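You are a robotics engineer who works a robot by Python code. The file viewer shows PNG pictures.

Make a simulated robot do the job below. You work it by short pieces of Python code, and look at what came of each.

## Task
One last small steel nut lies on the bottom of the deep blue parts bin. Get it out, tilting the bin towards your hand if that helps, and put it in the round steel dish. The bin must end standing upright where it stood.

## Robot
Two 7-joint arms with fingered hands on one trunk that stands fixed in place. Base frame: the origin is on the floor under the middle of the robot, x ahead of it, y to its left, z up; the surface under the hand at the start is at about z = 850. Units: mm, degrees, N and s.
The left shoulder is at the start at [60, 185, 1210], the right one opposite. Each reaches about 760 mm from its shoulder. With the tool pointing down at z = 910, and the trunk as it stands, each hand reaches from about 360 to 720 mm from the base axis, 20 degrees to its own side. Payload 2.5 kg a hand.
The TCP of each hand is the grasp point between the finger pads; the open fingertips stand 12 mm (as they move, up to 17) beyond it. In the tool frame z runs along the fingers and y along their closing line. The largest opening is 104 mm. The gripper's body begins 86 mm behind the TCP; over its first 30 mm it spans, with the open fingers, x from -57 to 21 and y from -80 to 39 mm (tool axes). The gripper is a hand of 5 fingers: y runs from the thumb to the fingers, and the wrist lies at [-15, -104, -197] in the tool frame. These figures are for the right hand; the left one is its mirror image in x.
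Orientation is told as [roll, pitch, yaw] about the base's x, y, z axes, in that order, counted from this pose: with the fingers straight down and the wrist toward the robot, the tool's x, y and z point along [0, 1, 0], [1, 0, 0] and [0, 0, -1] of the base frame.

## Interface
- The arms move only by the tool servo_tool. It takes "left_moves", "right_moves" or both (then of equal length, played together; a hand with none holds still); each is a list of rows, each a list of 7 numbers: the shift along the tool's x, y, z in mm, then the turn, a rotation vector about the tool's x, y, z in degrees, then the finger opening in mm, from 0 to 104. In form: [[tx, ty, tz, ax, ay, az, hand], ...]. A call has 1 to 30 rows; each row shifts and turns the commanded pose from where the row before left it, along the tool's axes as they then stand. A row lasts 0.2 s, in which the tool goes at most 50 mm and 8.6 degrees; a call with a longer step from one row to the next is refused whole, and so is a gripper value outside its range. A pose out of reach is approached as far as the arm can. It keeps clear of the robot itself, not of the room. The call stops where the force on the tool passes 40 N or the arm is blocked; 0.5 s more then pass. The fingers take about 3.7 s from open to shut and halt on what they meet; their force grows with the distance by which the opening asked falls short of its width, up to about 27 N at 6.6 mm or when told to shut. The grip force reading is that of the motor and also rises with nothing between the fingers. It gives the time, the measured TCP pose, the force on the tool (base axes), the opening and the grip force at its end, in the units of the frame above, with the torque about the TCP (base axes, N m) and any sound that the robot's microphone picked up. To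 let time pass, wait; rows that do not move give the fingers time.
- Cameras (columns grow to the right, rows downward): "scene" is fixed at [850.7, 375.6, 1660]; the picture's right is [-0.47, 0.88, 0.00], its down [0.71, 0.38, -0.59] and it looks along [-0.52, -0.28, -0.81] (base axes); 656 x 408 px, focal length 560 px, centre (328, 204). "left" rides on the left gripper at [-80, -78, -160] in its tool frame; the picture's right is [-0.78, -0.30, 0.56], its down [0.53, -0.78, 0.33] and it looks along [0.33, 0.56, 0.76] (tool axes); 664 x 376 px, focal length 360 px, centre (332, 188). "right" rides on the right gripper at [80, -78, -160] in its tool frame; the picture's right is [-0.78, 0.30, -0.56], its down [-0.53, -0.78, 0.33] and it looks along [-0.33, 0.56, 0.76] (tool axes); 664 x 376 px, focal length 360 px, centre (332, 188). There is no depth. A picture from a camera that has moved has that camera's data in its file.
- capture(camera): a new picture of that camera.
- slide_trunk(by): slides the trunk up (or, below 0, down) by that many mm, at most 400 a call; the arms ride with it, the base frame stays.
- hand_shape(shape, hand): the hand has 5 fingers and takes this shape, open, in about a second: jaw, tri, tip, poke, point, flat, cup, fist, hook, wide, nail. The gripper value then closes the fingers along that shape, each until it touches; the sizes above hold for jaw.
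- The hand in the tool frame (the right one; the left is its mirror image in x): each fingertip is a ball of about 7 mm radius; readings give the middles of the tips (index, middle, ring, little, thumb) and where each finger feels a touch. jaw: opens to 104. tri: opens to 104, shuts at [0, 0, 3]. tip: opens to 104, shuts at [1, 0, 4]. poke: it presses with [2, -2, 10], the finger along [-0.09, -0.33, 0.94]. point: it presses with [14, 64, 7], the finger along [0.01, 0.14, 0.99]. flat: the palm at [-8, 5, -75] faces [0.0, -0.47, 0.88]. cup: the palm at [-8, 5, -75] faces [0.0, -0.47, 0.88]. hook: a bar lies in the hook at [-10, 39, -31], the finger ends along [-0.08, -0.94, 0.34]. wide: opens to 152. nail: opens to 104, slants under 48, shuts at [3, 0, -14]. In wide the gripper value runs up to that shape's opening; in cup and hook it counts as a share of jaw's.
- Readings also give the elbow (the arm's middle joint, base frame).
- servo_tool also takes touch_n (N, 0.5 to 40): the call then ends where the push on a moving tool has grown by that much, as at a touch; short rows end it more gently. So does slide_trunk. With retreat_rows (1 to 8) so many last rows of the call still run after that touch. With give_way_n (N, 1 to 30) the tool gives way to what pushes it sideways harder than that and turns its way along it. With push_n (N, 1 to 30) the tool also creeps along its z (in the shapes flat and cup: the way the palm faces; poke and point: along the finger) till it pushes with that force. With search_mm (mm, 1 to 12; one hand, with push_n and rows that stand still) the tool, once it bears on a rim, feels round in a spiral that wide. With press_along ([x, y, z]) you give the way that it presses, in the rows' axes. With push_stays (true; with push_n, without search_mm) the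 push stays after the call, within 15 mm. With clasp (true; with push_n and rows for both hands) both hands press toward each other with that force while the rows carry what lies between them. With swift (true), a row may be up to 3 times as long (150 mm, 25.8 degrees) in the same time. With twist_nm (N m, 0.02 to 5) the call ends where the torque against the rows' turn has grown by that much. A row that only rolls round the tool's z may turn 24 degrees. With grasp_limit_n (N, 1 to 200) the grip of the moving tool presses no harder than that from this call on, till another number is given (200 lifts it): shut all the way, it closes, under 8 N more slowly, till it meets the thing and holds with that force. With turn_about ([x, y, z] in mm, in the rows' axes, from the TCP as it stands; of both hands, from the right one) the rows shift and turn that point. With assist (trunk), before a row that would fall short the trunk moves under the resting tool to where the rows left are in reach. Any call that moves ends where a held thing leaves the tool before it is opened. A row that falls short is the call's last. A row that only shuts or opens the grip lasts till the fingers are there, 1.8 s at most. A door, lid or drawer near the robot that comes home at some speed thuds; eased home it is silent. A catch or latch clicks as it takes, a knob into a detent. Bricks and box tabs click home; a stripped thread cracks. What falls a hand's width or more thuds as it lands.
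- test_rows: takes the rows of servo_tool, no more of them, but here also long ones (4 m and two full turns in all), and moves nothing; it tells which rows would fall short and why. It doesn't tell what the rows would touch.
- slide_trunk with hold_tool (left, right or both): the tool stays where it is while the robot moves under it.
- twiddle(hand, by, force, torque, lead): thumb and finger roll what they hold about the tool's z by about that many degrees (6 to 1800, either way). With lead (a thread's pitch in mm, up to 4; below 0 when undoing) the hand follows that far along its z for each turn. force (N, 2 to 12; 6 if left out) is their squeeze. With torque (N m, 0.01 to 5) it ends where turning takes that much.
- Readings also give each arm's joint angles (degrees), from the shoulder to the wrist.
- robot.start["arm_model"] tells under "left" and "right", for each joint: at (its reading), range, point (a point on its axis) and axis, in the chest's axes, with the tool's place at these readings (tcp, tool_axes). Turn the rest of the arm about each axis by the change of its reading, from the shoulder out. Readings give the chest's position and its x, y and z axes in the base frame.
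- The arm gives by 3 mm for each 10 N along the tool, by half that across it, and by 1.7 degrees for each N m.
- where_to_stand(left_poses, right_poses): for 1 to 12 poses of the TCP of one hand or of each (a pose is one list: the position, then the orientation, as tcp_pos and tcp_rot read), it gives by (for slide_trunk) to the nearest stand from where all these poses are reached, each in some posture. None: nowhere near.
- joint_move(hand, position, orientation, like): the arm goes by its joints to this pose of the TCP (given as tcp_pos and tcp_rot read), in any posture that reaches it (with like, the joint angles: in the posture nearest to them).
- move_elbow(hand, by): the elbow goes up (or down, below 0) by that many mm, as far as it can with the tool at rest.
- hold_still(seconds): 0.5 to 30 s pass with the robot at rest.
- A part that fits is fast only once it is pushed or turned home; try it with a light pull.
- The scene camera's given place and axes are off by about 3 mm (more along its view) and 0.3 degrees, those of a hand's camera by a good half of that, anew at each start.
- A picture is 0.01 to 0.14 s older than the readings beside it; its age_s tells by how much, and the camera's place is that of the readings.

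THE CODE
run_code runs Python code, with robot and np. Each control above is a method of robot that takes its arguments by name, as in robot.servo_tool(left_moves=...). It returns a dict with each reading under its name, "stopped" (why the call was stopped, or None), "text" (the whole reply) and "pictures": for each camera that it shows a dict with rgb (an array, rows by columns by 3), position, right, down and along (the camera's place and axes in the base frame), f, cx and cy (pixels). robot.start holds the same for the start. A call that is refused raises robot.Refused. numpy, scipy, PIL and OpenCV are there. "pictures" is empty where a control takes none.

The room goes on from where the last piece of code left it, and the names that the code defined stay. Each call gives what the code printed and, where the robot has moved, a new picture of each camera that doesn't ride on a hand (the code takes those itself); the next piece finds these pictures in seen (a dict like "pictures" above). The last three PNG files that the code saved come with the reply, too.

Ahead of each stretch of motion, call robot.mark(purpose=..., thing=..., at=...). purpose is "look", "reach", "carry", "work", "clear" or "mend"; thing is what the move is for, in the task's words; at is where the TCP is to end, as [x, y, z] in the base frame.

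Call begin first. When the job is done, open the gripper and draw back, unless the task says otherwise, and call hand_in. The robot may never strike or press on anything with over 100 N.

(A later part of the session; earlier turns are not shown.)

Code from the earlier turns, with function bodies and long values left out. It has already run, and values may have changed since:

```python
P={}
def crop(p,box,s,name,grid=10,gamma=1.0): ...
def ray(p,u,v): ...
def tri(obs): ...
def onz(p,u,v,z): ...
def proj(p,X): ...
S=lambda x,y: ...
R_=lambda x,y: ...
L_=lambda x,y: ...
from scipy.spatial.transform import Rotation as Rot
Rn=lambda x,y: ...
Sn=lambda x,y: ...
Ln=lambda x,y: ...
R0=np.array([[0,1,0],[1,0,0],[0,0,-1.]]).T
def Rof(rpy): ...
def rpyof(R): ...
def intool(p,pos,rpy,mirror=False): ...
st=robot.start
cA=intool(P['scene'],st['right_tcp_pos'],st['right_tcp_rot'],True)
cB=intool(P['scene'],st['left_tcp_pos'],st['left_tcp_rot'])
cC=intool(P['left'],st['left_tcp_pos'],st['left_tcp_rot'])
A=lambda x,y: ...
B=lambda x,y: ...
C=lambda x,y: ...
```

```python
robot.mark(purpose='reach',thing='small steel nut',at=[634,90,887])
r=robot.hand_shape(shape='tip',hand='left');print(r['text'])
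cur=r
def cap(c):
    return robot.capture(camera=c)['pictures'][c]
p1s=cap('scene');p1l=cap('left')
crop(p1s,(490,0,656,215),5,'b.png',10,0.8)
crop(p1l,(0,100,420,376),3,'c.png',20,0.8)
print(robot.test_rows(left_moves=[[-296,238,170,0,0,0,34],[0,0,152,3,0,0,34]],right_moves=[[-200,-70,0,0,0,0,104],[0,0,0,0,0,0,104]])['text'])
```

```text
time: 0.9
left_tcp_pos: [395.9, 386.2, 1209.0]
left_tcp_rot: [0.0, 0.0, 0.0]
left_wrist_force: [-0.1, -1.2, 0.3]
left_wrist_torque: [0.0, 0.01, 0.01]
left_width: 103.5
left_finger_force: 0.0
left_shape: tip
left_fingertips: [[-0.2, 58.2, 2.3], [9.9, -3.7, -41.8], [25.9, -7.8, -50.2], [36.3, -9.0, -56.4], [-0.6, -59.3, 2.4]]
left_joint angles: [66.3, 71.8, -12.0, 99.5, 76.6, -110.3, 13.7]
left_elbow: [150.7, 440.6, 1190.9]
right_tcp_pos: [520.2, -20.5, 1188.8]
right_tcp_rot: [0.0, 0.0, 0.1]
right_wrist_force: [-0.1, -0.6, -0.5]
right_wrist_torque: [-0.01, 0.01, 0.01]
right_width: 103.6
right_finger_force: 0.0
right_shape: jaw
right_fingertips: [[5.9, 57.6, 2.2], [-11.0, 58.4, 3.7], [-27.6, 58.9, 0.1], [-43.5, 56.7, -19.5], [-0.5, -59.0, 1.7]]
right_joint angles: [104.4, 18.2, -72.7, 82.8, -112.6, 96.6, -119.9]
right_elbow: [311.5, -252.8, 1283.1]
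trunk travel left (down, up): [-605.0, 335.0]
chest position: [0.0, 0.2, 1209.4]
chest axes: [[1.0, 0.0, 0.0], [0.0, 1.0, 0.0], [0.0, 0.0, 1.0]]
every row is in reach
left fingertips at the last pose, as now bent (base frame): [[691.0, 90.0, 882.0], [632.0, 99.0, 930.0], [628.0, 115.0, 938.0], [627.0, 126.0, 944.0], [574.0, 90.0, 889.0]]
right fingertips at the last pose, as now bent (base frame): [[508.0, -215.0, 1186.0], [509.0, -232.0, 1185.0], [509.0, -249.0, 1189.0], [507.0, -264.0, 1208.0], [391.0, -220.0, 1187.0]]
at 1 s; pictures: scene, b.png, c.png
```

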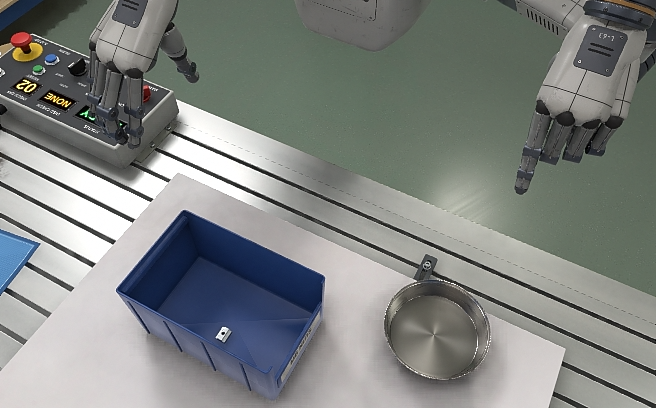

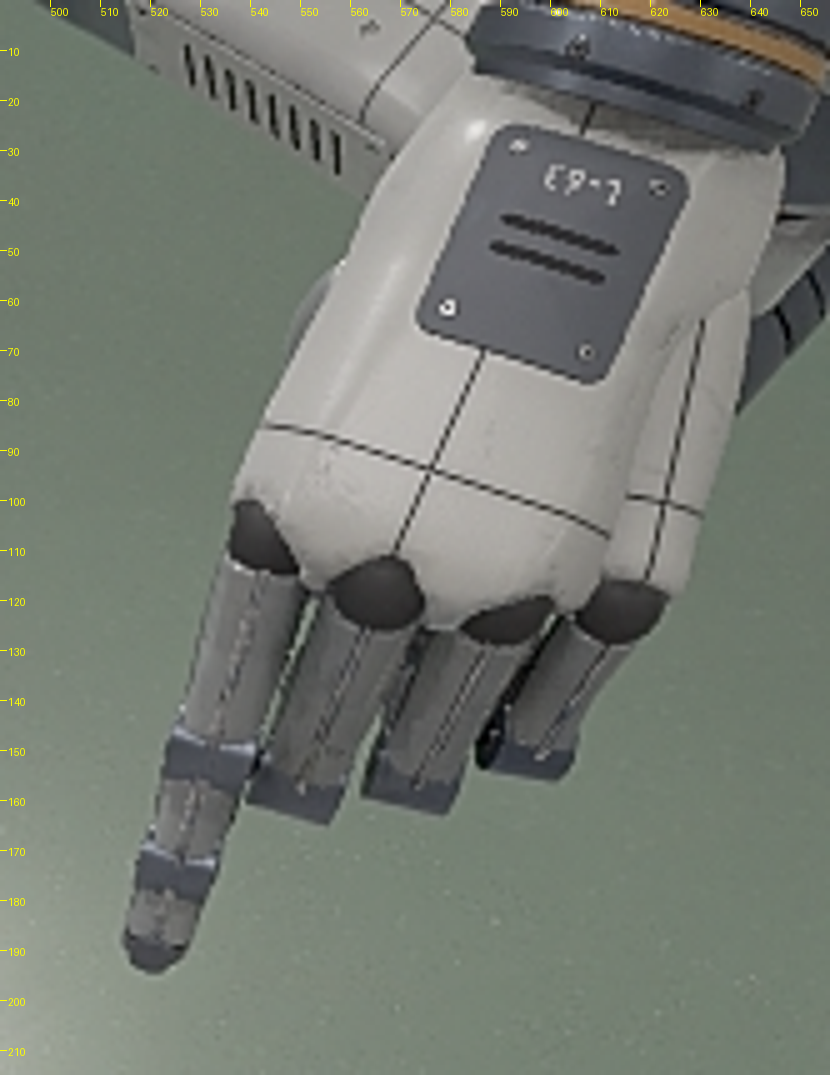

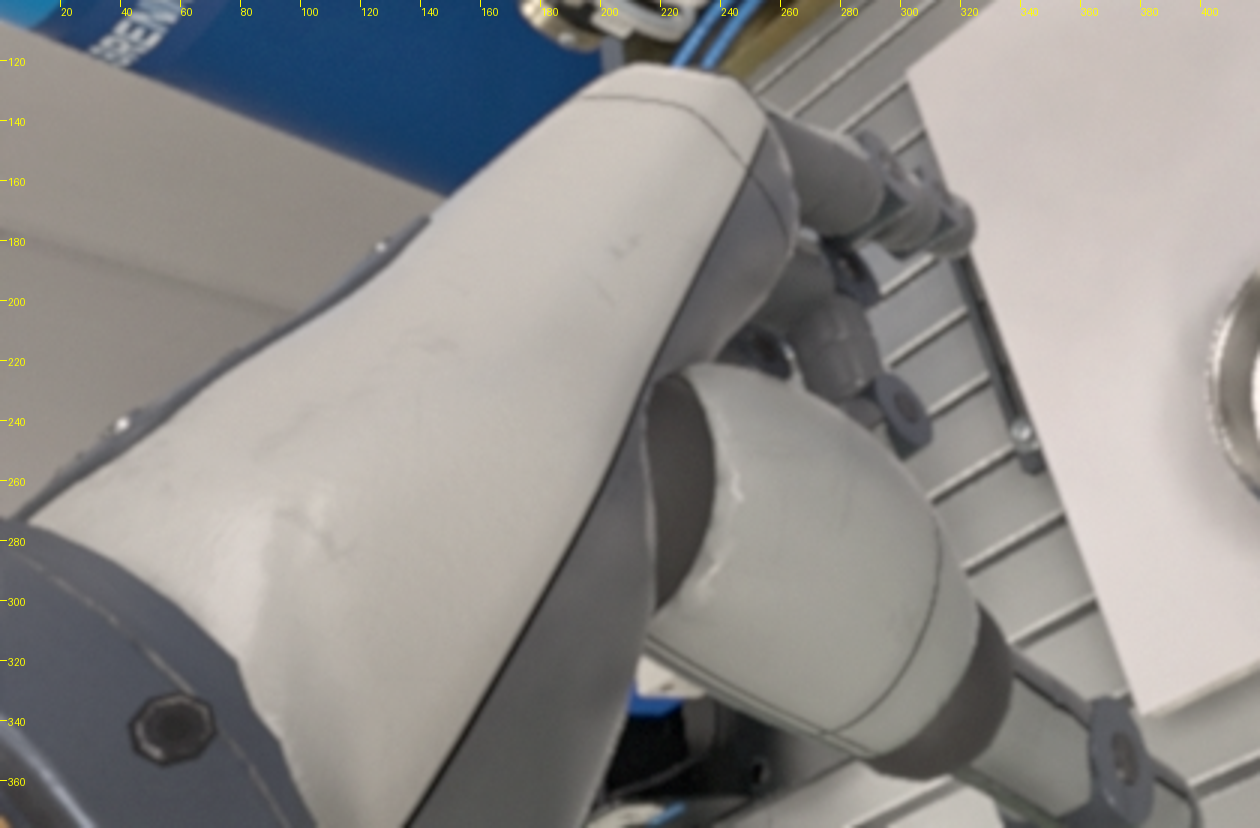

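```python
def onx(p,u,v,x):
    o,d=ray(p,u,v);return (o+d*(x-o[0])/d[0]).round(1)
print('mid PIP',onx(*C(848,270),0),tri([B(252,785),C(848,270)]))
def rows_to(hand,st,pos,rpy,w,n,ease=True,via=None):
    p0=np.array(st[hand+'_tcp_pos'],float);Ra=Rof(st[hand+'_tcp_rot']);Rb=Rof(rpy)
    rv=Rot.from_matrix(Ra.T@Rb).as_rotvec();rows=[];pp=p0;Rp=Ra
    ctrl=[p0]+[np.array(v,float) for v in (via or [])]+[np.array(pos,float)]
    for i in range(1,n+1):
        t=i/n;s=(0.5-0.5*np.cos(np.pi*t)) if ease else t
        c=ctrl
        while len(c)>1:c=[a*(1-s)+b*s for a,b in zip(c[:-1],c[1:])]
        p=c[0];R=Ra@Rot.from_rotvec(rv*s).as_matrix()
        rows.append([*map(float,Rp.T@(p-pp)),*map(float,np.degrees(Rot.from_matrix(Rp.T@R).as_rotvec())),float(w)]);pp=p;Rp=R
    return rows
lr=rows_to('left',cur,[631,90,1025],[0,-3,0],34,16,via=[[620,110,1150]])
rr=rows_to('right',cur,[480,-200,1189],[0,0,0],104,9)+[[0,0,0,0,0,0,104]]*7
print(max(np.linalg.norm(x[:3]) for x in lr), Rof([0,-3,0])@[15,-104,-197])
t=robot.test_rows(left_moves=lr,right_moves=rr)['text'];print(t)
if t.startswith('every row'):
    robot.mark(purpose='reach',thing='small steel nut',at=[631,90,1025])
    cur=robot.servo_tool(left_moves=lr,right_moves=rr);print(cur['text'])
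    p2=cap('left');crop(p2,(0,0,664,376),2,'c.png',50,0.8)
```

```text
mid PIP [ -0.   27.8 -37.4] (array([  4.1,  35.1, -29. ]), [1.3, 1.3])
48.05770444315105 [-114.16765499   15.          191.2870789 ]
every row is in reach
left fingertips at the last pose, as now bent (base frame): [[689.0, 90.0, 1026.0], [624.0, 99.0, 1068.0], [620.0, 115.0, 1075.0], [619.0, 126.0, 1081.0], [572.0, 90.0, 1021.0]]
right fingertips at the last pose, as now bent (base frame): [[537.0, -194.0, 1186.0], [538.0, -211.0, 1185.0], [538.0, -228.0, 1189.0], [536.0, -243.0, 1208.0], [420.0, -200.0, 1187.0]]
time: 4.6
left_tcp_pos: [630.3, 89.0, 1025.8]
left_tcp_rot: [-0.1, -3.0, -0.1]
left_wrist_force: [-0.3, 0.6, -1.0]
left_wrist_torque: [-0.01, 0.02, 0.01]
left_width: 32.0
left_finger_force: 0.1
left_shape: tip
left_fingertips: [[0.5, 23.7, 4.1], [8.5, -4.4, -47.2], [25.7, -6.5, -54.2], [37.5, -7.4, -61.7], [0.4, -25.4, 3.4]]
left_joint angles: [72.7, 17.7, -55.4, 67.3, 37.4, -77.2, 38.4]
left_elbow: [314.9, 251.7, 1143.1]
right_tcp_pos: [477.1, -201.1, 1190.1]
right_tcp_rot: [0.0, 0.0, 0.1]
right_wrist_force: [0.3, -0.5, 0.2]
right_wrist_torque: [-0.02, -0.02, 0.02]
right_width: 103.6
right_finger_force: 0.1
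right_shape: jaw
right_fingertips: [[5.9, 57.6, 2.2], [-11.0, 58.4, 3.7], [-27.6, 58.9, 0.1], [-43.5, 56.7, -19.5], [-0.5, -59.0, 1.7]]
right_joint angles: [100.9, 52.6, -65.5, 102.7, -104.5, 96.4, -134.1]
right_elbow: [235.6, -387.4, 1251.5]
left joints allow a turn about the tool's z of: [60.0, -60.0]
right joints allow a turn about the tool's z of: [110.0, -30.0]
trunk travel left (down, up): [-605.0, 335.0]
chest position: [0.0, 0.2, 1209.0]
chest axes: [[1.0, 0.0, 0.0], [0.0, 1.0, 0.0], [0.0, 0.0, 1.0]]
at 5 s; pictures: scene, c.png
```

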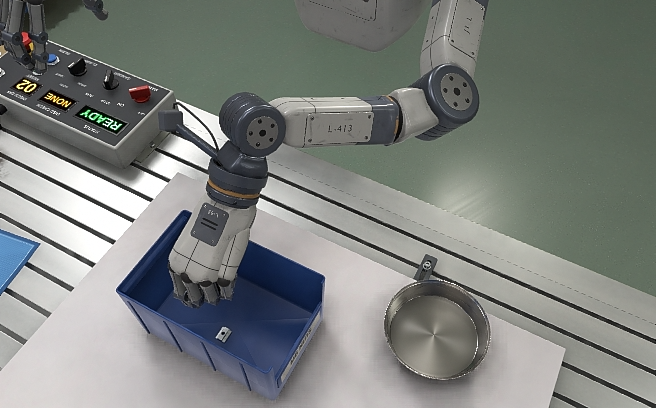

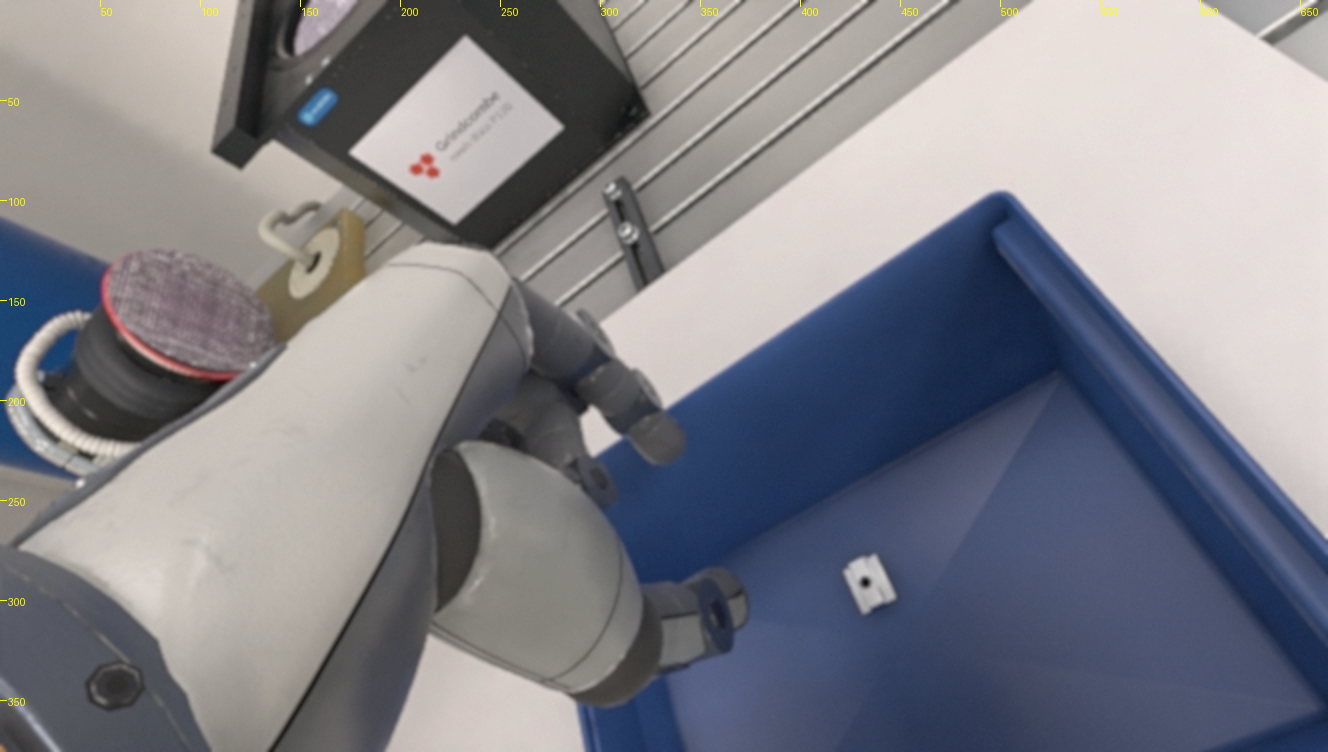

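```python
p2s=cap('scene');p2r=cap('right');st2=cur
crop(p2,(412,272,452,312),22,'a.png',5)
crop(p2s,(140,80,300,320),5,'b.png',10,0.8)
crop(p2r,(0,0,664,376),2,'c.png',50,0.8)
def tipsw(st):
    R=Rof(st['left_tcp_rot']);return [np.array(st['left_tcp_pos'])+R@np.array(t) for t in st['left_fingertips']]
T=tipsw(cur);print(T[0],T[4],proj(p2,T[0])*2,proj(p2,T[4])*2)
print(tri([(p2,432.7,291),Ln(450,352)]),tri([(p2,432.7,291),Sn(437,440)]),tri([(p2,432.7,291),Rn(458,432)]))
print('floor corner',onz(p2,530.5,185.5,876),onz(p2,661,353.5,876),'rim far',onz(p2,495,96.5,997),onz(p2,335,203,997))
```

```text
[ 654.18296654   89.45116046 1022.94511584] [ 605.11351447   89.43802463 1021.07463429] [666.48297913 441.05241013] [724.22528633 603.03254366]
(array([635. ,  90.9, 882.5]), [1.2, 1.2]) (array([635.2,  88.6, 889.5]), [1.6, 1.6]) (array([639.9,  94.7, 870.7]), [0.1, 0.1])
floor corner [677.7 -18.3 876. ] [545.4 -17.1 876. ] rim far [682.8 -21.1 997. ] [683.2  96.6 997. ]
at 5 s; pictures: a.png, b.png, c.png
```

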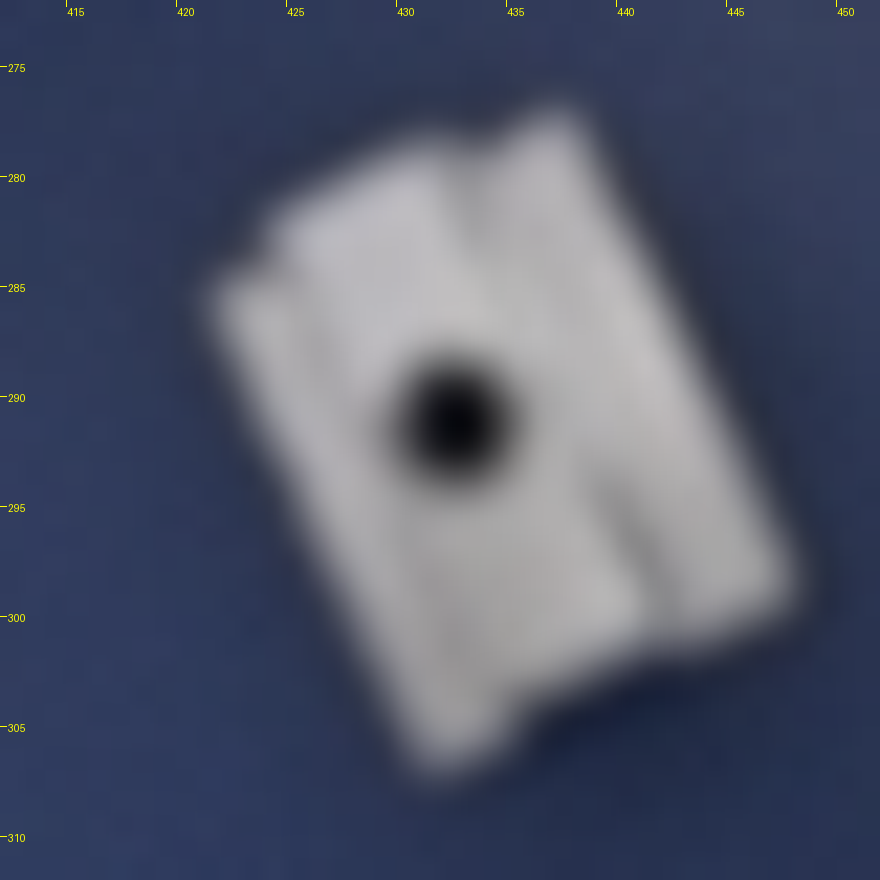

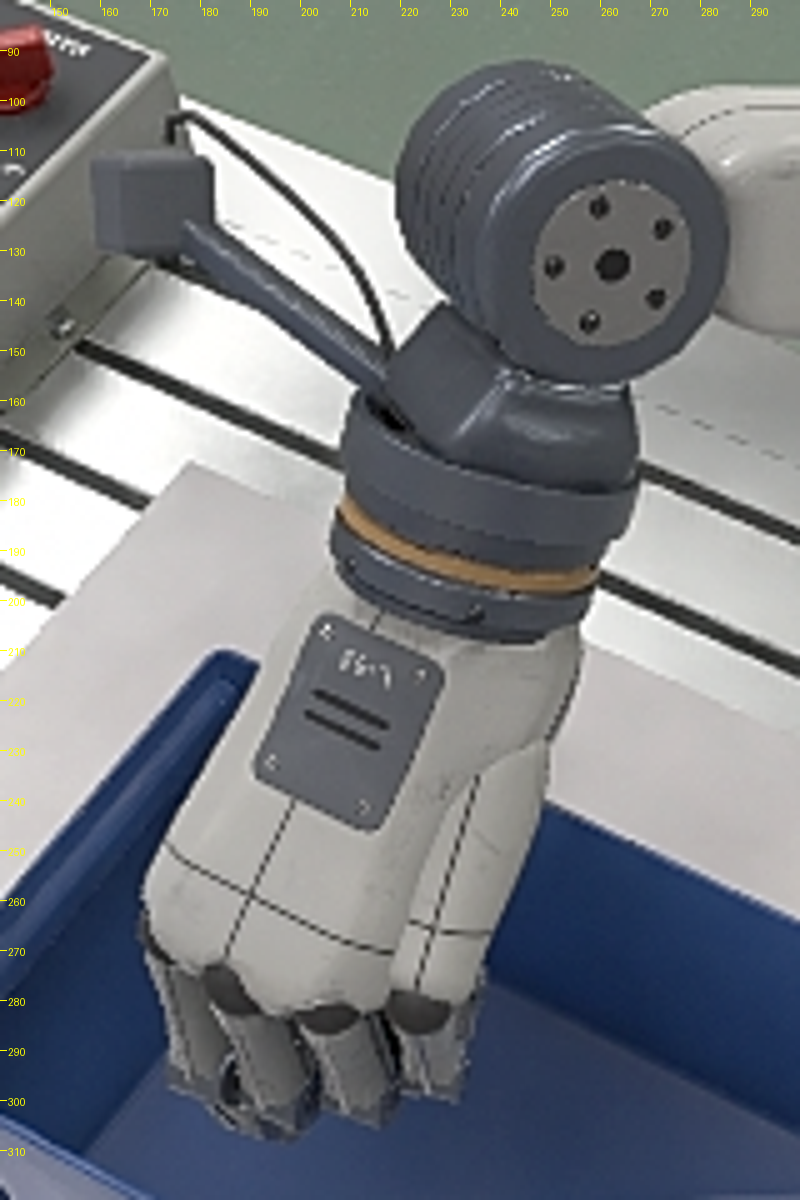

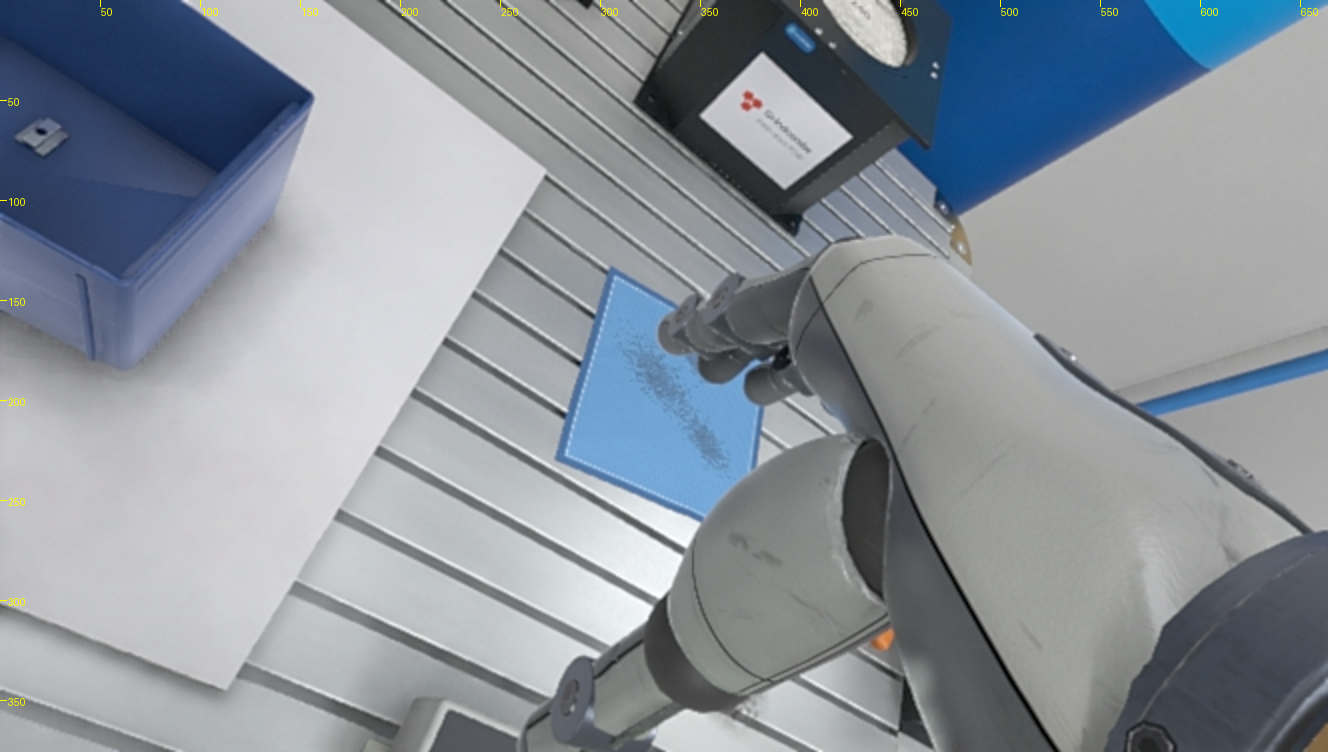

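```python
from scipy.optimize import least_squares
c2=intool(p2,st2['left_tcp_pos'],st2['left_tcp_rot']);s2=intool(p2s,st2['left_tcp_pos'],st2['left_tcp_rot'])
print('idx PIP hub',onx(c2,297,165,-15),'DIP',onx(c2,322,193,-11))
S2=lambda x,y:(s2,140+x/5,80+y/5)
print('mid knuckle',tri([S2(222,963),B(392,557),A(297,426)]),'ring kn',tri([S2(345,1005),B(542,595)]))
print('mid PIP',tri([S2(275,1105),B(297,790)]))
crop(p2r,(5,50,45,85),22,'a.png',5)
crop(p2,(280,140,400,340),5,'b.png',10,0.7)
```

```text
idx PIP hub [-15.   30.  -44.9] DIP [-11.   25.7 -21.4]
mid knuckle (array([  8.6,  38.1, -96.2]), [0.7, 0.8, 0.7]) ring kn (array([ 34.9,  31. , -91.1]), [1.4, 1.4])
mid PIP (array([ 10.9,  38.2, -34.1]), [0.1, 0.1])
at 5 s; pictures: a.png, b.png
```

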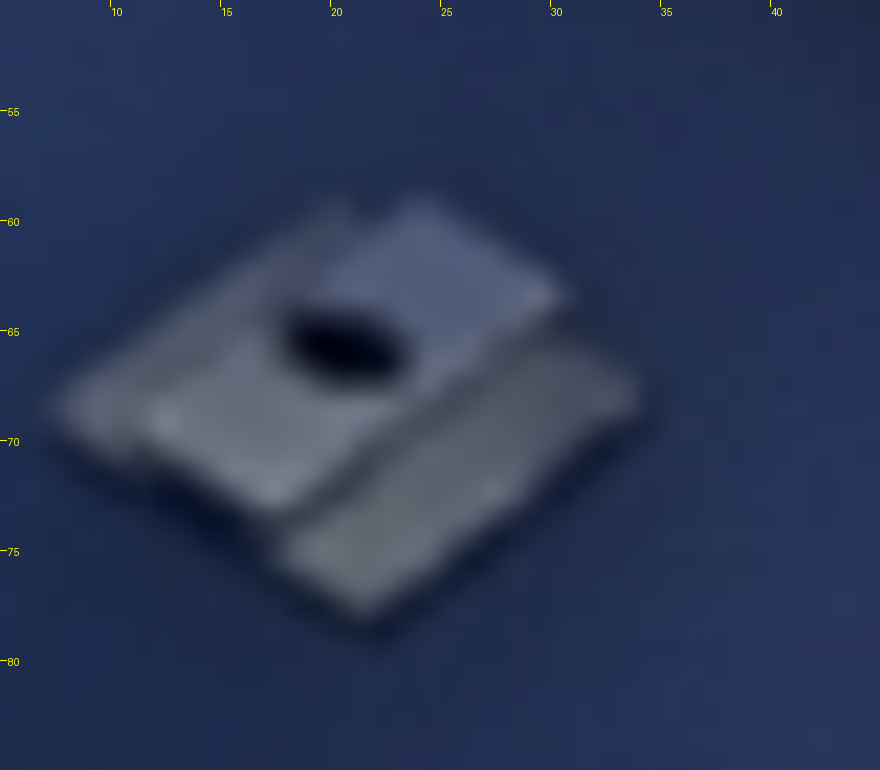

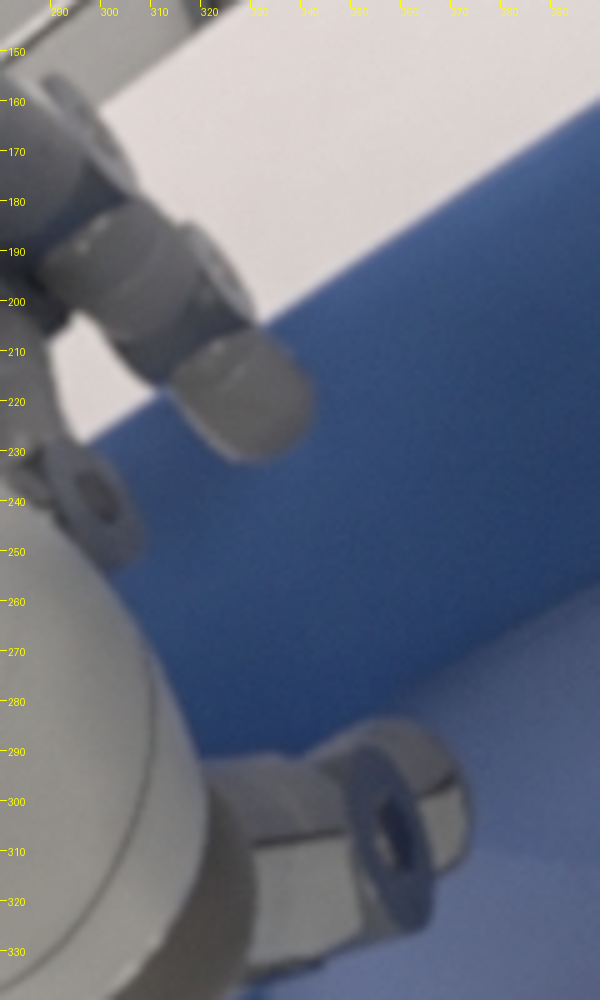

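```python
def adj(p,e):
    B_=np.array([p['right'],p['down'],p['along']]).T
    Bn=B_@Rot.from_rotvec(np.radians(e[3:])).as_matrix()
    q=dict(p);q['position']=p['position']+B_@e[:3];q['right'],q['down'],q['along']=Bn.T;return q
obs={'nut':[('s',)+Sn(437,440),('r',)+Rn(458,432),('l',)+Ln(450,352),('l',p2,412+455/22,272+422/22),('r',p2r,5+343/22,50+348/22)],
'fr':[('r',)+R_(949,694),('l',p2,530.5,185.5)],
'screw':[('r',P['right'],229,17.7),('l',p2,307,94.5)],
'screw2':[('r',P['right'],215.7,32.3),('l',p2,314,115.7)],
'dish':[('s',P['scene'],434,335.5),('l',)+L_(293,918)],
'bc':[('s',P['scene'],565.5,348.5),('l',P['left'],381,339)],
'bc2':[('s',P['scene'],177.8,172.3),('r',p2r,113.5,344.5)]}
known=[('l',p2,330.3,219.3,T[0]),('l',p2,359.3,298.5,T[4])]
def BA():
    names=list(obs);X0=np.concatenate([tri([o[1:] for o in obs[n]])[0] for n in names])
    def f(v):
        E={'s':v[:6],'l':v[6:12],'r':v[12:18]};res=[]
        for i,n in enumerate(names):
            for c,p,u,w in obs[n]:res+=list((proj(adj(p,E[c]),v[18+3*i:21+3*i])-[u,w])/(0.3 if n=='nut' else 0.7))
        for c,p,u,w,X in known:res+=list((proj(adj(p,E[c]),X)-[u,w])/1.0)
        res+=list(v[:6]/[3,3,5,.3,.3,.3])+list(v[6:12]/[1.7,1.7,3,.17,.17,.17])+list(v[12:18]/[1.7,1.7,3,.17,.17,.17])
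        return res
    s=least_squares(f,np.r_[np.zeros(18),X0]);print('cost',s.cost,s.x[:18].reshape(3,6).round(2))
    pts={n:s.x[18+3*i:21+3*i].round(1) for i,n in enumerate(names)};print(pts)
    return {'s':s.x[:6],'l':s.x[6:12],'r':s.x[12:18]},pts
E,pts=BA()
nut=pts['nut']
if np.linalg.norm(nut[:2]-[635,91])<3:
    tgt=[float(nut[0])-1,float(nut[1])-0.4,907]
    robot.mark(purpose='reach',thing='small steel nut',at=tgt)
    cur=robot.servo_tool(left_moves=rows_to('left',cur,tgt,[0,-3,0],34,12,ease=False),touch_n=3);print(cur['text'])
    p3=cap('left');st3=cur;crop(p3,(220,100,520,376),4,'c.png',20,0.8)
    p3r=cap('right');crop(p3r,(0,0,200,200),5,'b.png',20,0.8)
```

```text
cost 7.294366895741273 [[ 1.07  1.12  5.27 -0.09  0.12 -0.09]
 [ 1.18  0.7  -1.3  -0.05 -0.03 -0.32]
 [ 1.04  1.72  0.52 -0.11  0.22  0.01]]
{'nut': array([634.1,  89.9, 883.6]), 'fr': array([679.7, -20.1, 869.4]), 'screw': array([979.5, 144.3, 860.8]), 'screw2': array([928.7, 144.6, 862.8]), 'dish': array([490.6, 360.5, 880.8]), 'bc': array([412.3, 537.3, 868.2]), 'bc2': array([ 416.1, -160.4,  871.5])}
time: 9.8
left_tcp_pos: [634.9, 88.0, 907.7]
left_tcp_rot: [-0.1, -3.0, -0.1]
left_wrist_force: [0.9, 0.0, 0.0]
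left_wrist_torque: [-0.01, -0.01, 0.03]
left_width: 32.0
left_finger_force: 0.0
left_shape: tip
left_fingertips: [[0.5, 23.7, 4.1], [8.5, -4.4, -47.2], [25.7, -6.5, -54.2], [37.5, -7.4, -61.7], [0.4, -25.4, 3.4]]
left_joint angles: [61.4, 15.4, -58.0, 59.8, 30.1, -62.1, 40.2]
left_elbow: [296.8, 238.9, 1092.1]
right_tcp_pos: [477.1, -201.2, 1190.1]
right_tcp_rot: [0.0, 0.0, 0.1]
right_wrist_force: [-0.2, -0.4, 0.7]
right_wrist_torque: [0.01, 0.02, -0.02]
right_width: 103.6
right_finger_force: 0.0
right_shape: jaw
right_fingertips: [[5.9, 57.6, 2.2], [-11.0, 58.4, 3.7], [-27.6, 58.9, 0.1], [-43.5, 56.7, -19.5], [-0.5, -59.0, 1.7]]
right_joint angles: [100.9, 52.7, -65.5, 102.7, -104.5, 96.4, -134.1]
right_elbow: [235.6, -387.4, 1251.5]
left joints allow a turn about the tool's z of: [50.0, -50.0]
trunk travel left (down, up): [-605.0, 335.0]
chest position: [0.0, 0.2, 1209.0]
chest axes: [[1.0, 0.0, 0.0], [0.0, 1.0, 0.0], [0.0, 0.0, 1.0]]
at 10 s; pictures: scene, c.png, b.png
```

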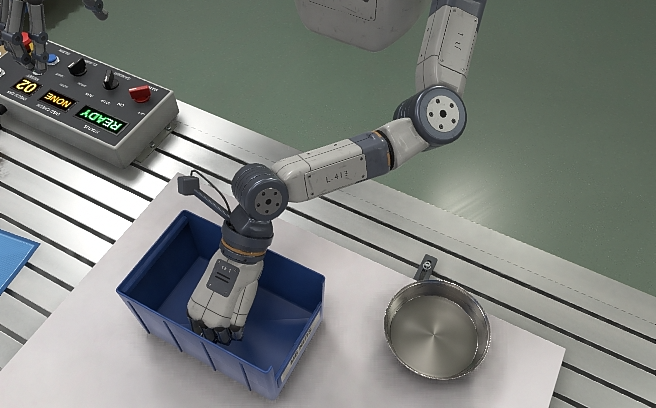

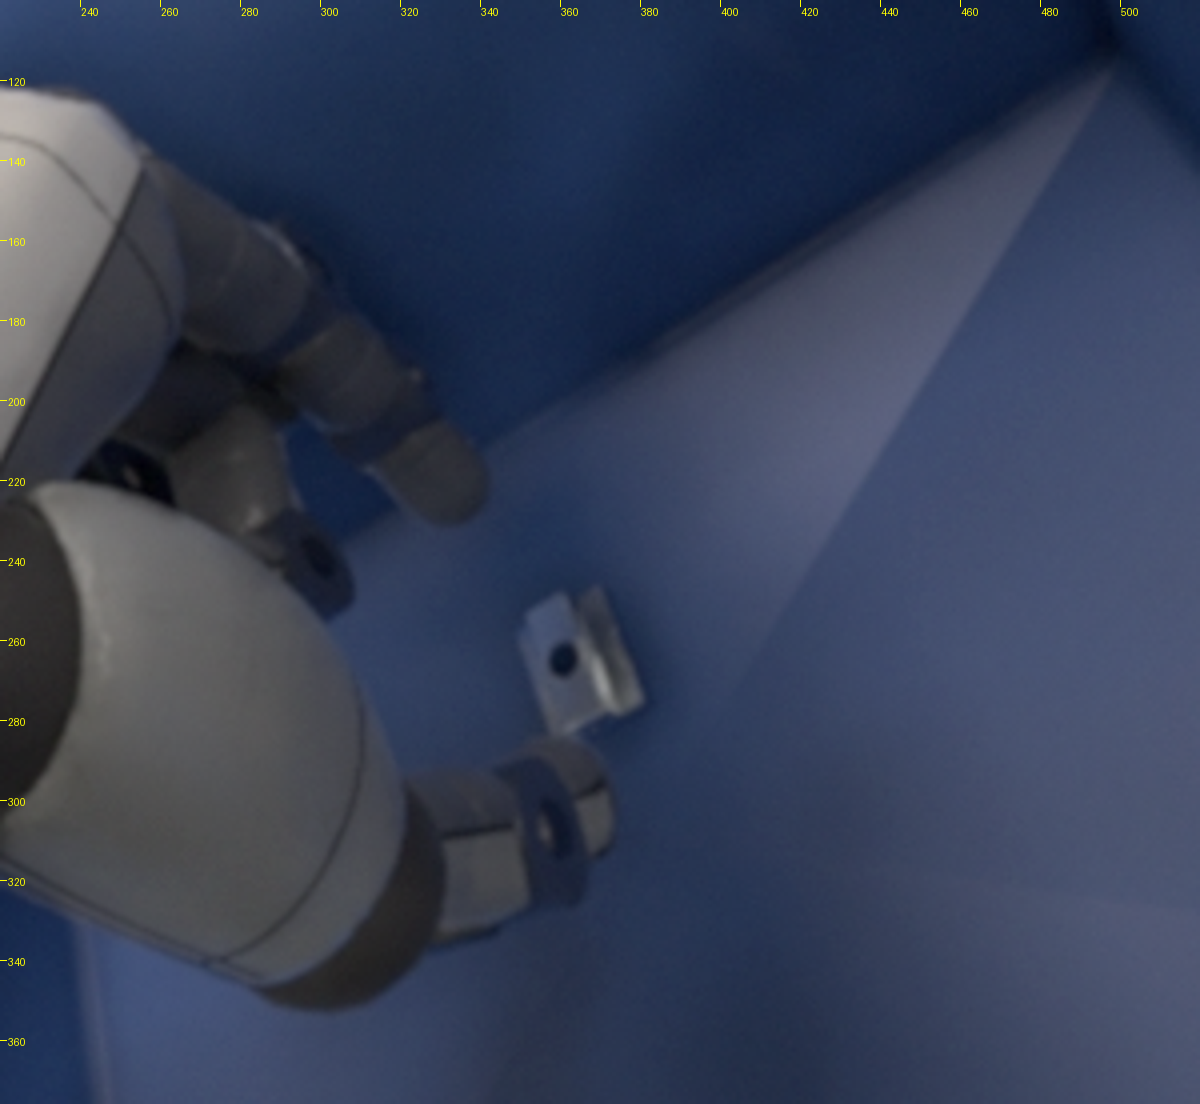

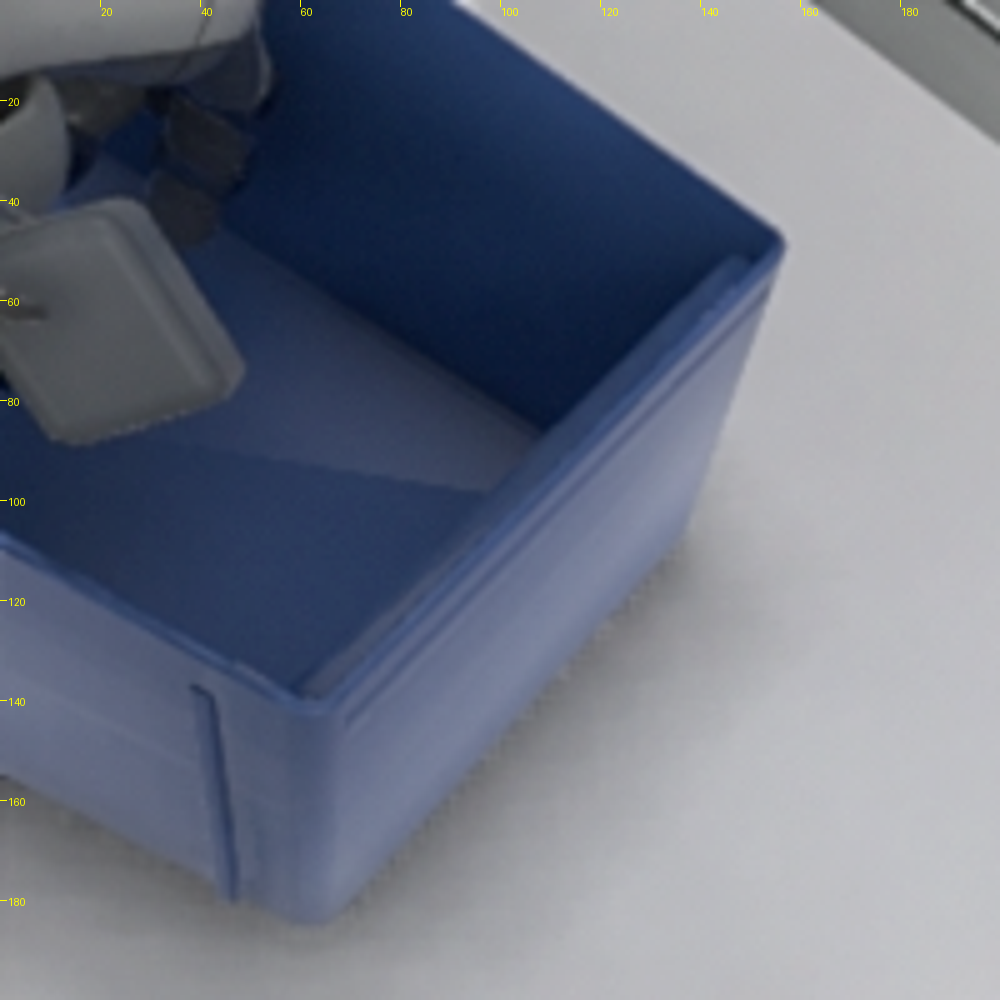

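```python
obs['nut'].append(('l',p3,220+563/4,100+660/4))
E,pts=BA()
q3=adj(p3,E['l'])
for z in (878,880,882,884):print(z,onz(q3,220+563/4,100+660/4,z),onz(adj(p2,E['l']),412+455/22,272+422/22,z),onz(adj(p2r,E['r']),5+343/22,50+348/22,z),onz(adj(P['left'],E['l']),*Ln(450,352)[1:],z))
print(tipsw(cur)[0],tipsw(cur)[4],proj(adj(p3r,E['r']),tipsw(cur)[0])*5)
c=np.array([onz(q3,220+x/4,100+y/4,880) for x,y in [(601,585),(646,704),(556,740),(516,630)]]);print(c)
crop(p3,(335,235,395,295),15,'a.png',5,0.7)
```

```text
cost 8.056159951518385 [[ 1.15  1.15  5.23 -0.1   0.14 -0.1 ]
 [ 1.11  0.14 -1.62 -0.19 -0.01 -0.3 ]
 [ 0.66  1.91  0.84 -0.14  0.2  -0.  ]]
{'nut': array([633.8,  90. , 882.9]), 'fr': array([681.2, -20.6, 865.2]), 'screw': array([977.7, 144.2, 861.4]), 'screw2': array([927. , 144.5, 863.4]), 'dish': array([490.1, 360.8, 880. ]), 'bc': array([411.5, 537.9, 867.2]), 'bc2': array([ 415.8, -160.3,  870.9])}
878 [636.1  92.2 878. ] [635.4  91.4 878. ] [636.5  92.3 878. ] [636.7  87.9 878. ]
880 [635.1  91.3 880. ] [634.8  90.9 880. ] [635.5  91.4 880. ] [635.4  88.8 880. ]
882 [634.2  90.4 882. ] [634.2  90.3 882. ] [634.5  90.5 882. ] [634.1  89.7 882. ]
884 [633.2  89.5 884. ] [633.6  89.8 884. ] [633.5  89.6 884. ] [632.8  90.6 884. ]
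[658.78296654  88.45116046 904.84511584] [609.71351447  88.43802463 902.97463429] [185.33244194 212.92977604]
[[642.7  81.2 880. ]
 [622.8  81.3 880. ]
 [624.6  96.6 880. ]
 [643.4  97.1 880. ]]
at 10 s; pictures: a.png
```

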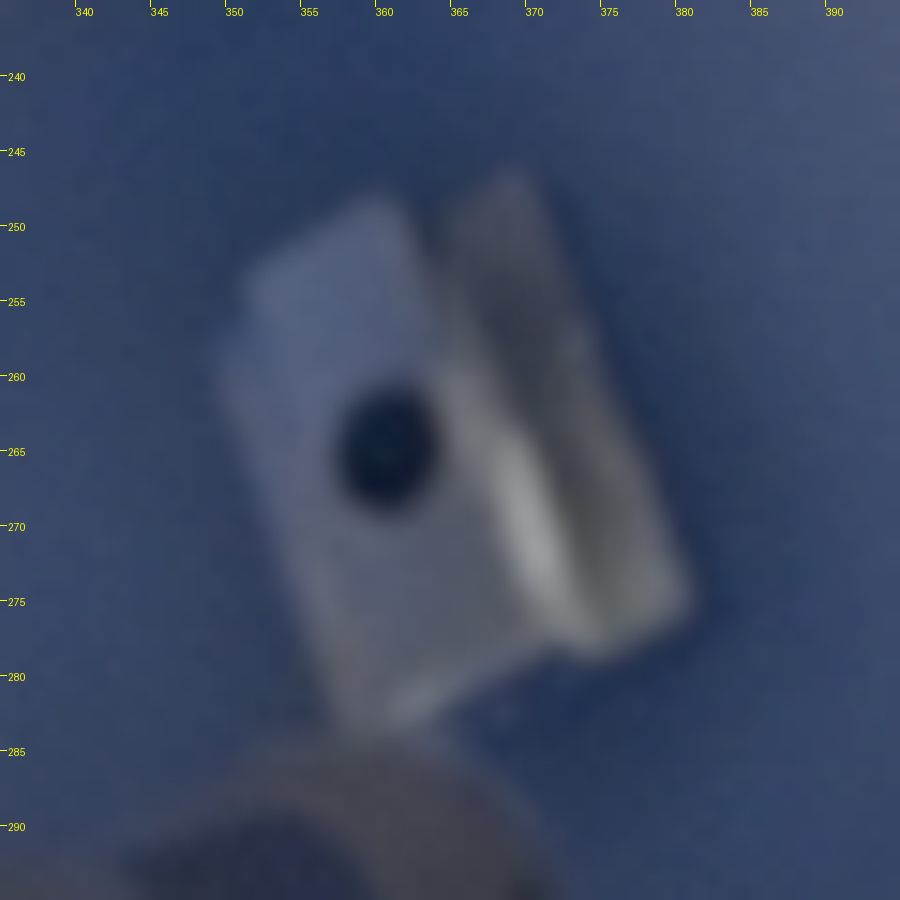

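```python
def wrows(st,steps,w):
    R=Rof(st['left_tcp_rot']);return [[*map(float,R.T@np.array(s,float)),0,0,0,w] for s in steps]
robot.mark(purpose='reach',thing='small steel nut',at=[634.3,89.8,886])
steps=[[-0.25,0.65,-5]]*3+[[0,0,-1.2]]*10
cur=robot.servo_tool(left_moves=wrows(cur,steps,34),touch_n=2.5);print(cur['text'])
p4=cap('left');st4=cur;crop(p4,(290,190,410,340),7,'c.png',10,0.6)
print(tipsw(cur)[0],tipsw(cur)[4])
```

```text
time: 12.0
left_tcp_pos: [633.5, 92.7, 889.1]
left_tcp_rot: [-0.1, -3.0, -0.1]
left_wrist_force: [-0.9, 0.3, 0.0]
left_wrist_torque: [0.02, 0.01, 0.0]
left_width: 32.4
left_finger_force: 0.1
left_shape: tip
left_fingertips: [[0.5, 23.7, 4.1], [8.5, -4.4, -47.2], [25.7, -6.5, -54.2], [37.5, -7.4, -61.7], [0.4, -25.4, 3.4]]
left_touch: [-, -, -, -, [-4.6, -28.4, 12.2]]
left_joint angles: [59.5, 15.3, -58.2, 58.1, 29.1, -59.3, 40.2]
left_elbow: [294.8, 241.4, 1085.8]
right_tcp_pos: [477.0, -201.2, 1190.0]
right_tcp_rot: [0.0, 0.0, 0.1]
right_wrist_force: [-0.7, 0.9, 0.5]
right_wrist_torque: [-0.02, 0.02, 0.01]
right_width: 103.6
right_finger_force: 0.0
right_shape: jaw
right_fingertips: [[5.9, 57.6, 2.2], [-11.0, 58.4, 3.7], [-27.6, 58.9, 0.1], [-43.5, 56.7, -19.5], [-0.5, -59.0, 1.7]]
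right_joint angles: [100.9, 52.7, -65.5, 102.7, -104.5, 96.4, -134.1]
right_elbow: [235.6, -387.4, 1251.5]
left joints allow a turn about the tool's z of: [50.0, -50.0]
trunk travel left (down, up): [-604.0, 336.0]
chest position: [0.0, 0.2, 1209.0]
chest axes: [[1.0, 0.0, 0.0], [0.0, 1.0, 0.0], [0.0, 0.0, 1.0]]
stopped in row 8 (left hand): the force on the tool changed by as much as was asked; the commanded pose now lies on the row's line, as far along as the tool got
[657.38296654  93.15116046 886.24511584] [608.31351447  93.13802463 884.37463429]
at 12 s; pictures: scene, c.png
```

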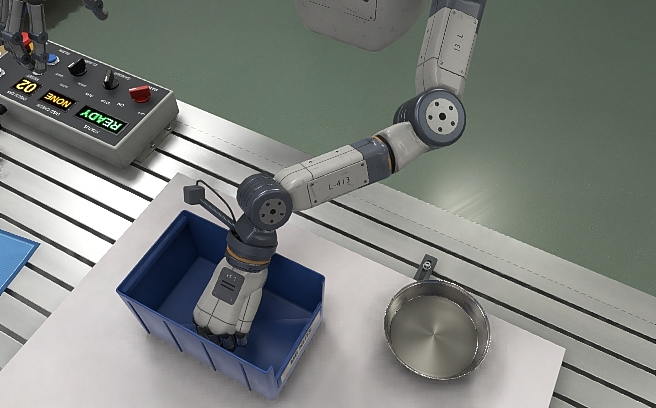

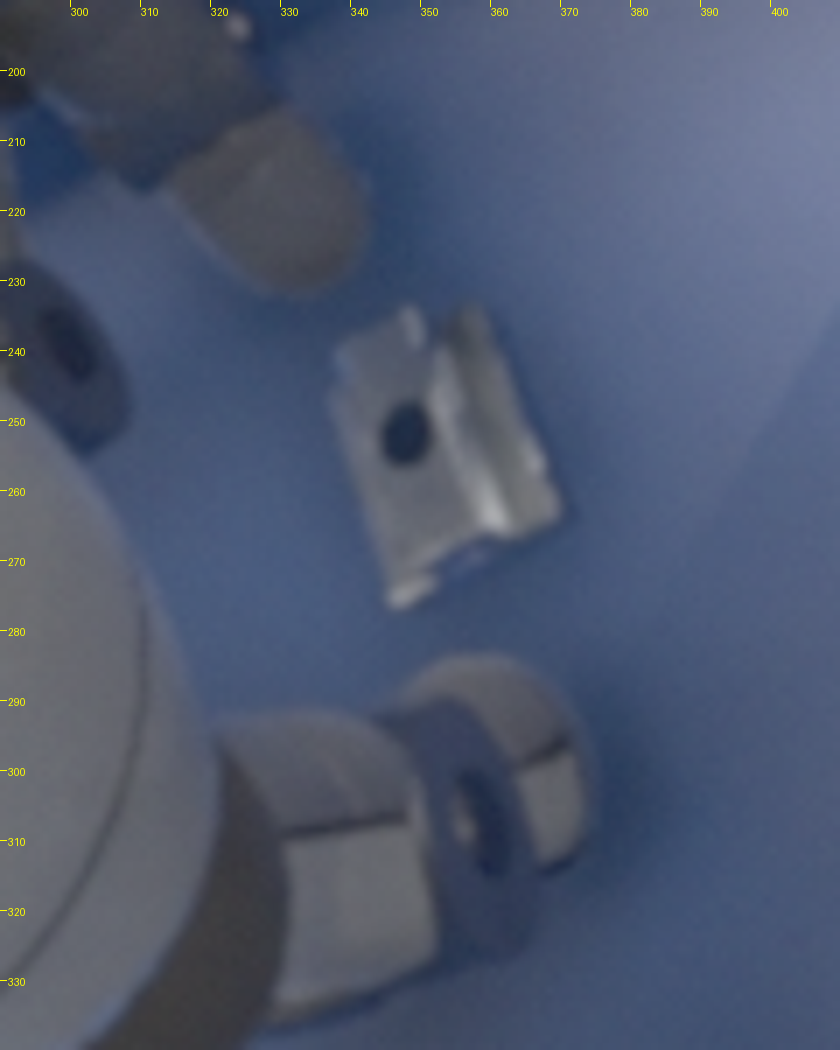

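```python
obs['nut'].append(('l',p4,290+406/7,190+433/7))
E,pts=BA()
print(onz(adj(p4,E['l']),290+406/7,190+433/7,882.5))
robot.mark(purpose='reach',thing='small steel nut',at=[634,90,888])
rows=[[-0.85,0.1,0.33,1.0,0,0,28]]*3
cur=robot.servo_tool(left_moves=rows,touch_n=4);print(cur['text'])
p5=cap('left');st5=cur;crop(p5,(290,190,410,340),7,'c.png',10,0.6)
print(tipsw(cur)[0],tipsw(cur)[4])
```

```text
cost 9.403965083013402 [[ 1.22  1.18  5.01 -0.11  0.15 -0.11]
 [ 1.25 -0.1  -1.88 -0.24 -0.05 -0.27]
 [ 0.41  1.91  0.87 -0.14  0.2  -0.  ]]
{'nut': array([633.8,  90.3, 882.5]), 'fr': array([682. , -20.7, 863.1]), 'screw': array([976.8, 144.2, 862. ]), 'screw2': array([926.3, 144.5, 863.9]), 'dish': array([490. , 361.2, 879.7]), 'bc': array([411.3, 538.5, 866.9]), 'bc2': array([ 415.7, -160.1,  870.6])}
[633.7  90.4 882.5]
time: 13.1
left_tcp_pos: [633.1, 91.6, 888.0]
left_tcp_rot: [0.0, -0.2, 0.2]
left_wrist_force: [0.5, 0.3, -0.3]
left_wrist_torque: [0.02, 0.02, 0.01]
left_width: 27.5
left_finger_force: 0.1
left_shape: tip
left_fingertips: [[0.1, 21.0, 3.6], [8.5, -4.4, -47.2], [25.7, -6.5, -54.2], [35.9, -8.5, -62.2], [-0.1, -21.9, 3.1]]
left_joint angles: [61.2, 13.2, -57.8, 54.0, 31.4, -60.7, 37.8]
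left_elbow: [298.1, 228.0, 1090.5]
right_tcp_pos: [477.1, -201.2, 1190.1]
right_tcp_rot: [0.0, 0.0, 0.1]
right_wrist_force: [-0.9, 0.2, 0.1]
right_wrist_torque: [-0.02, 0.01, -0.01]
right_width: 103.6
right_finger_force: 0.1
right_shape: jaw
right_fingertips: [[5.9, 57.6, 2.2], [-11.0, 58.4, 3.7], [-27.6, 58.9, 0.1], [-43.5, 56.7, -19.5], [-0.5, -59.0, 1.7]]
right_joint angles: [100.9, 52.7, -65.5, 102.7, -104.5, 96.4, -134.1]
right_elbow: [235.6, -387.4, 1251.5]
left joints allow a turn about the tool's z of: [40.0, -40.0]
trunk travel left (down, up): [-604.0, 336.0]
chest position: [0.0, 0.2, 1209.0]
chest axes: [[1.0, 0.0, 0.0], [0.0, 1.0, 0.0], [0.0, 0.0, 1.0]]
[654.11196133  91.77334649 884.47332561] [611.21143686  91.42359358 884.82357362]
at 13 s; pictures: scene, c.png
```

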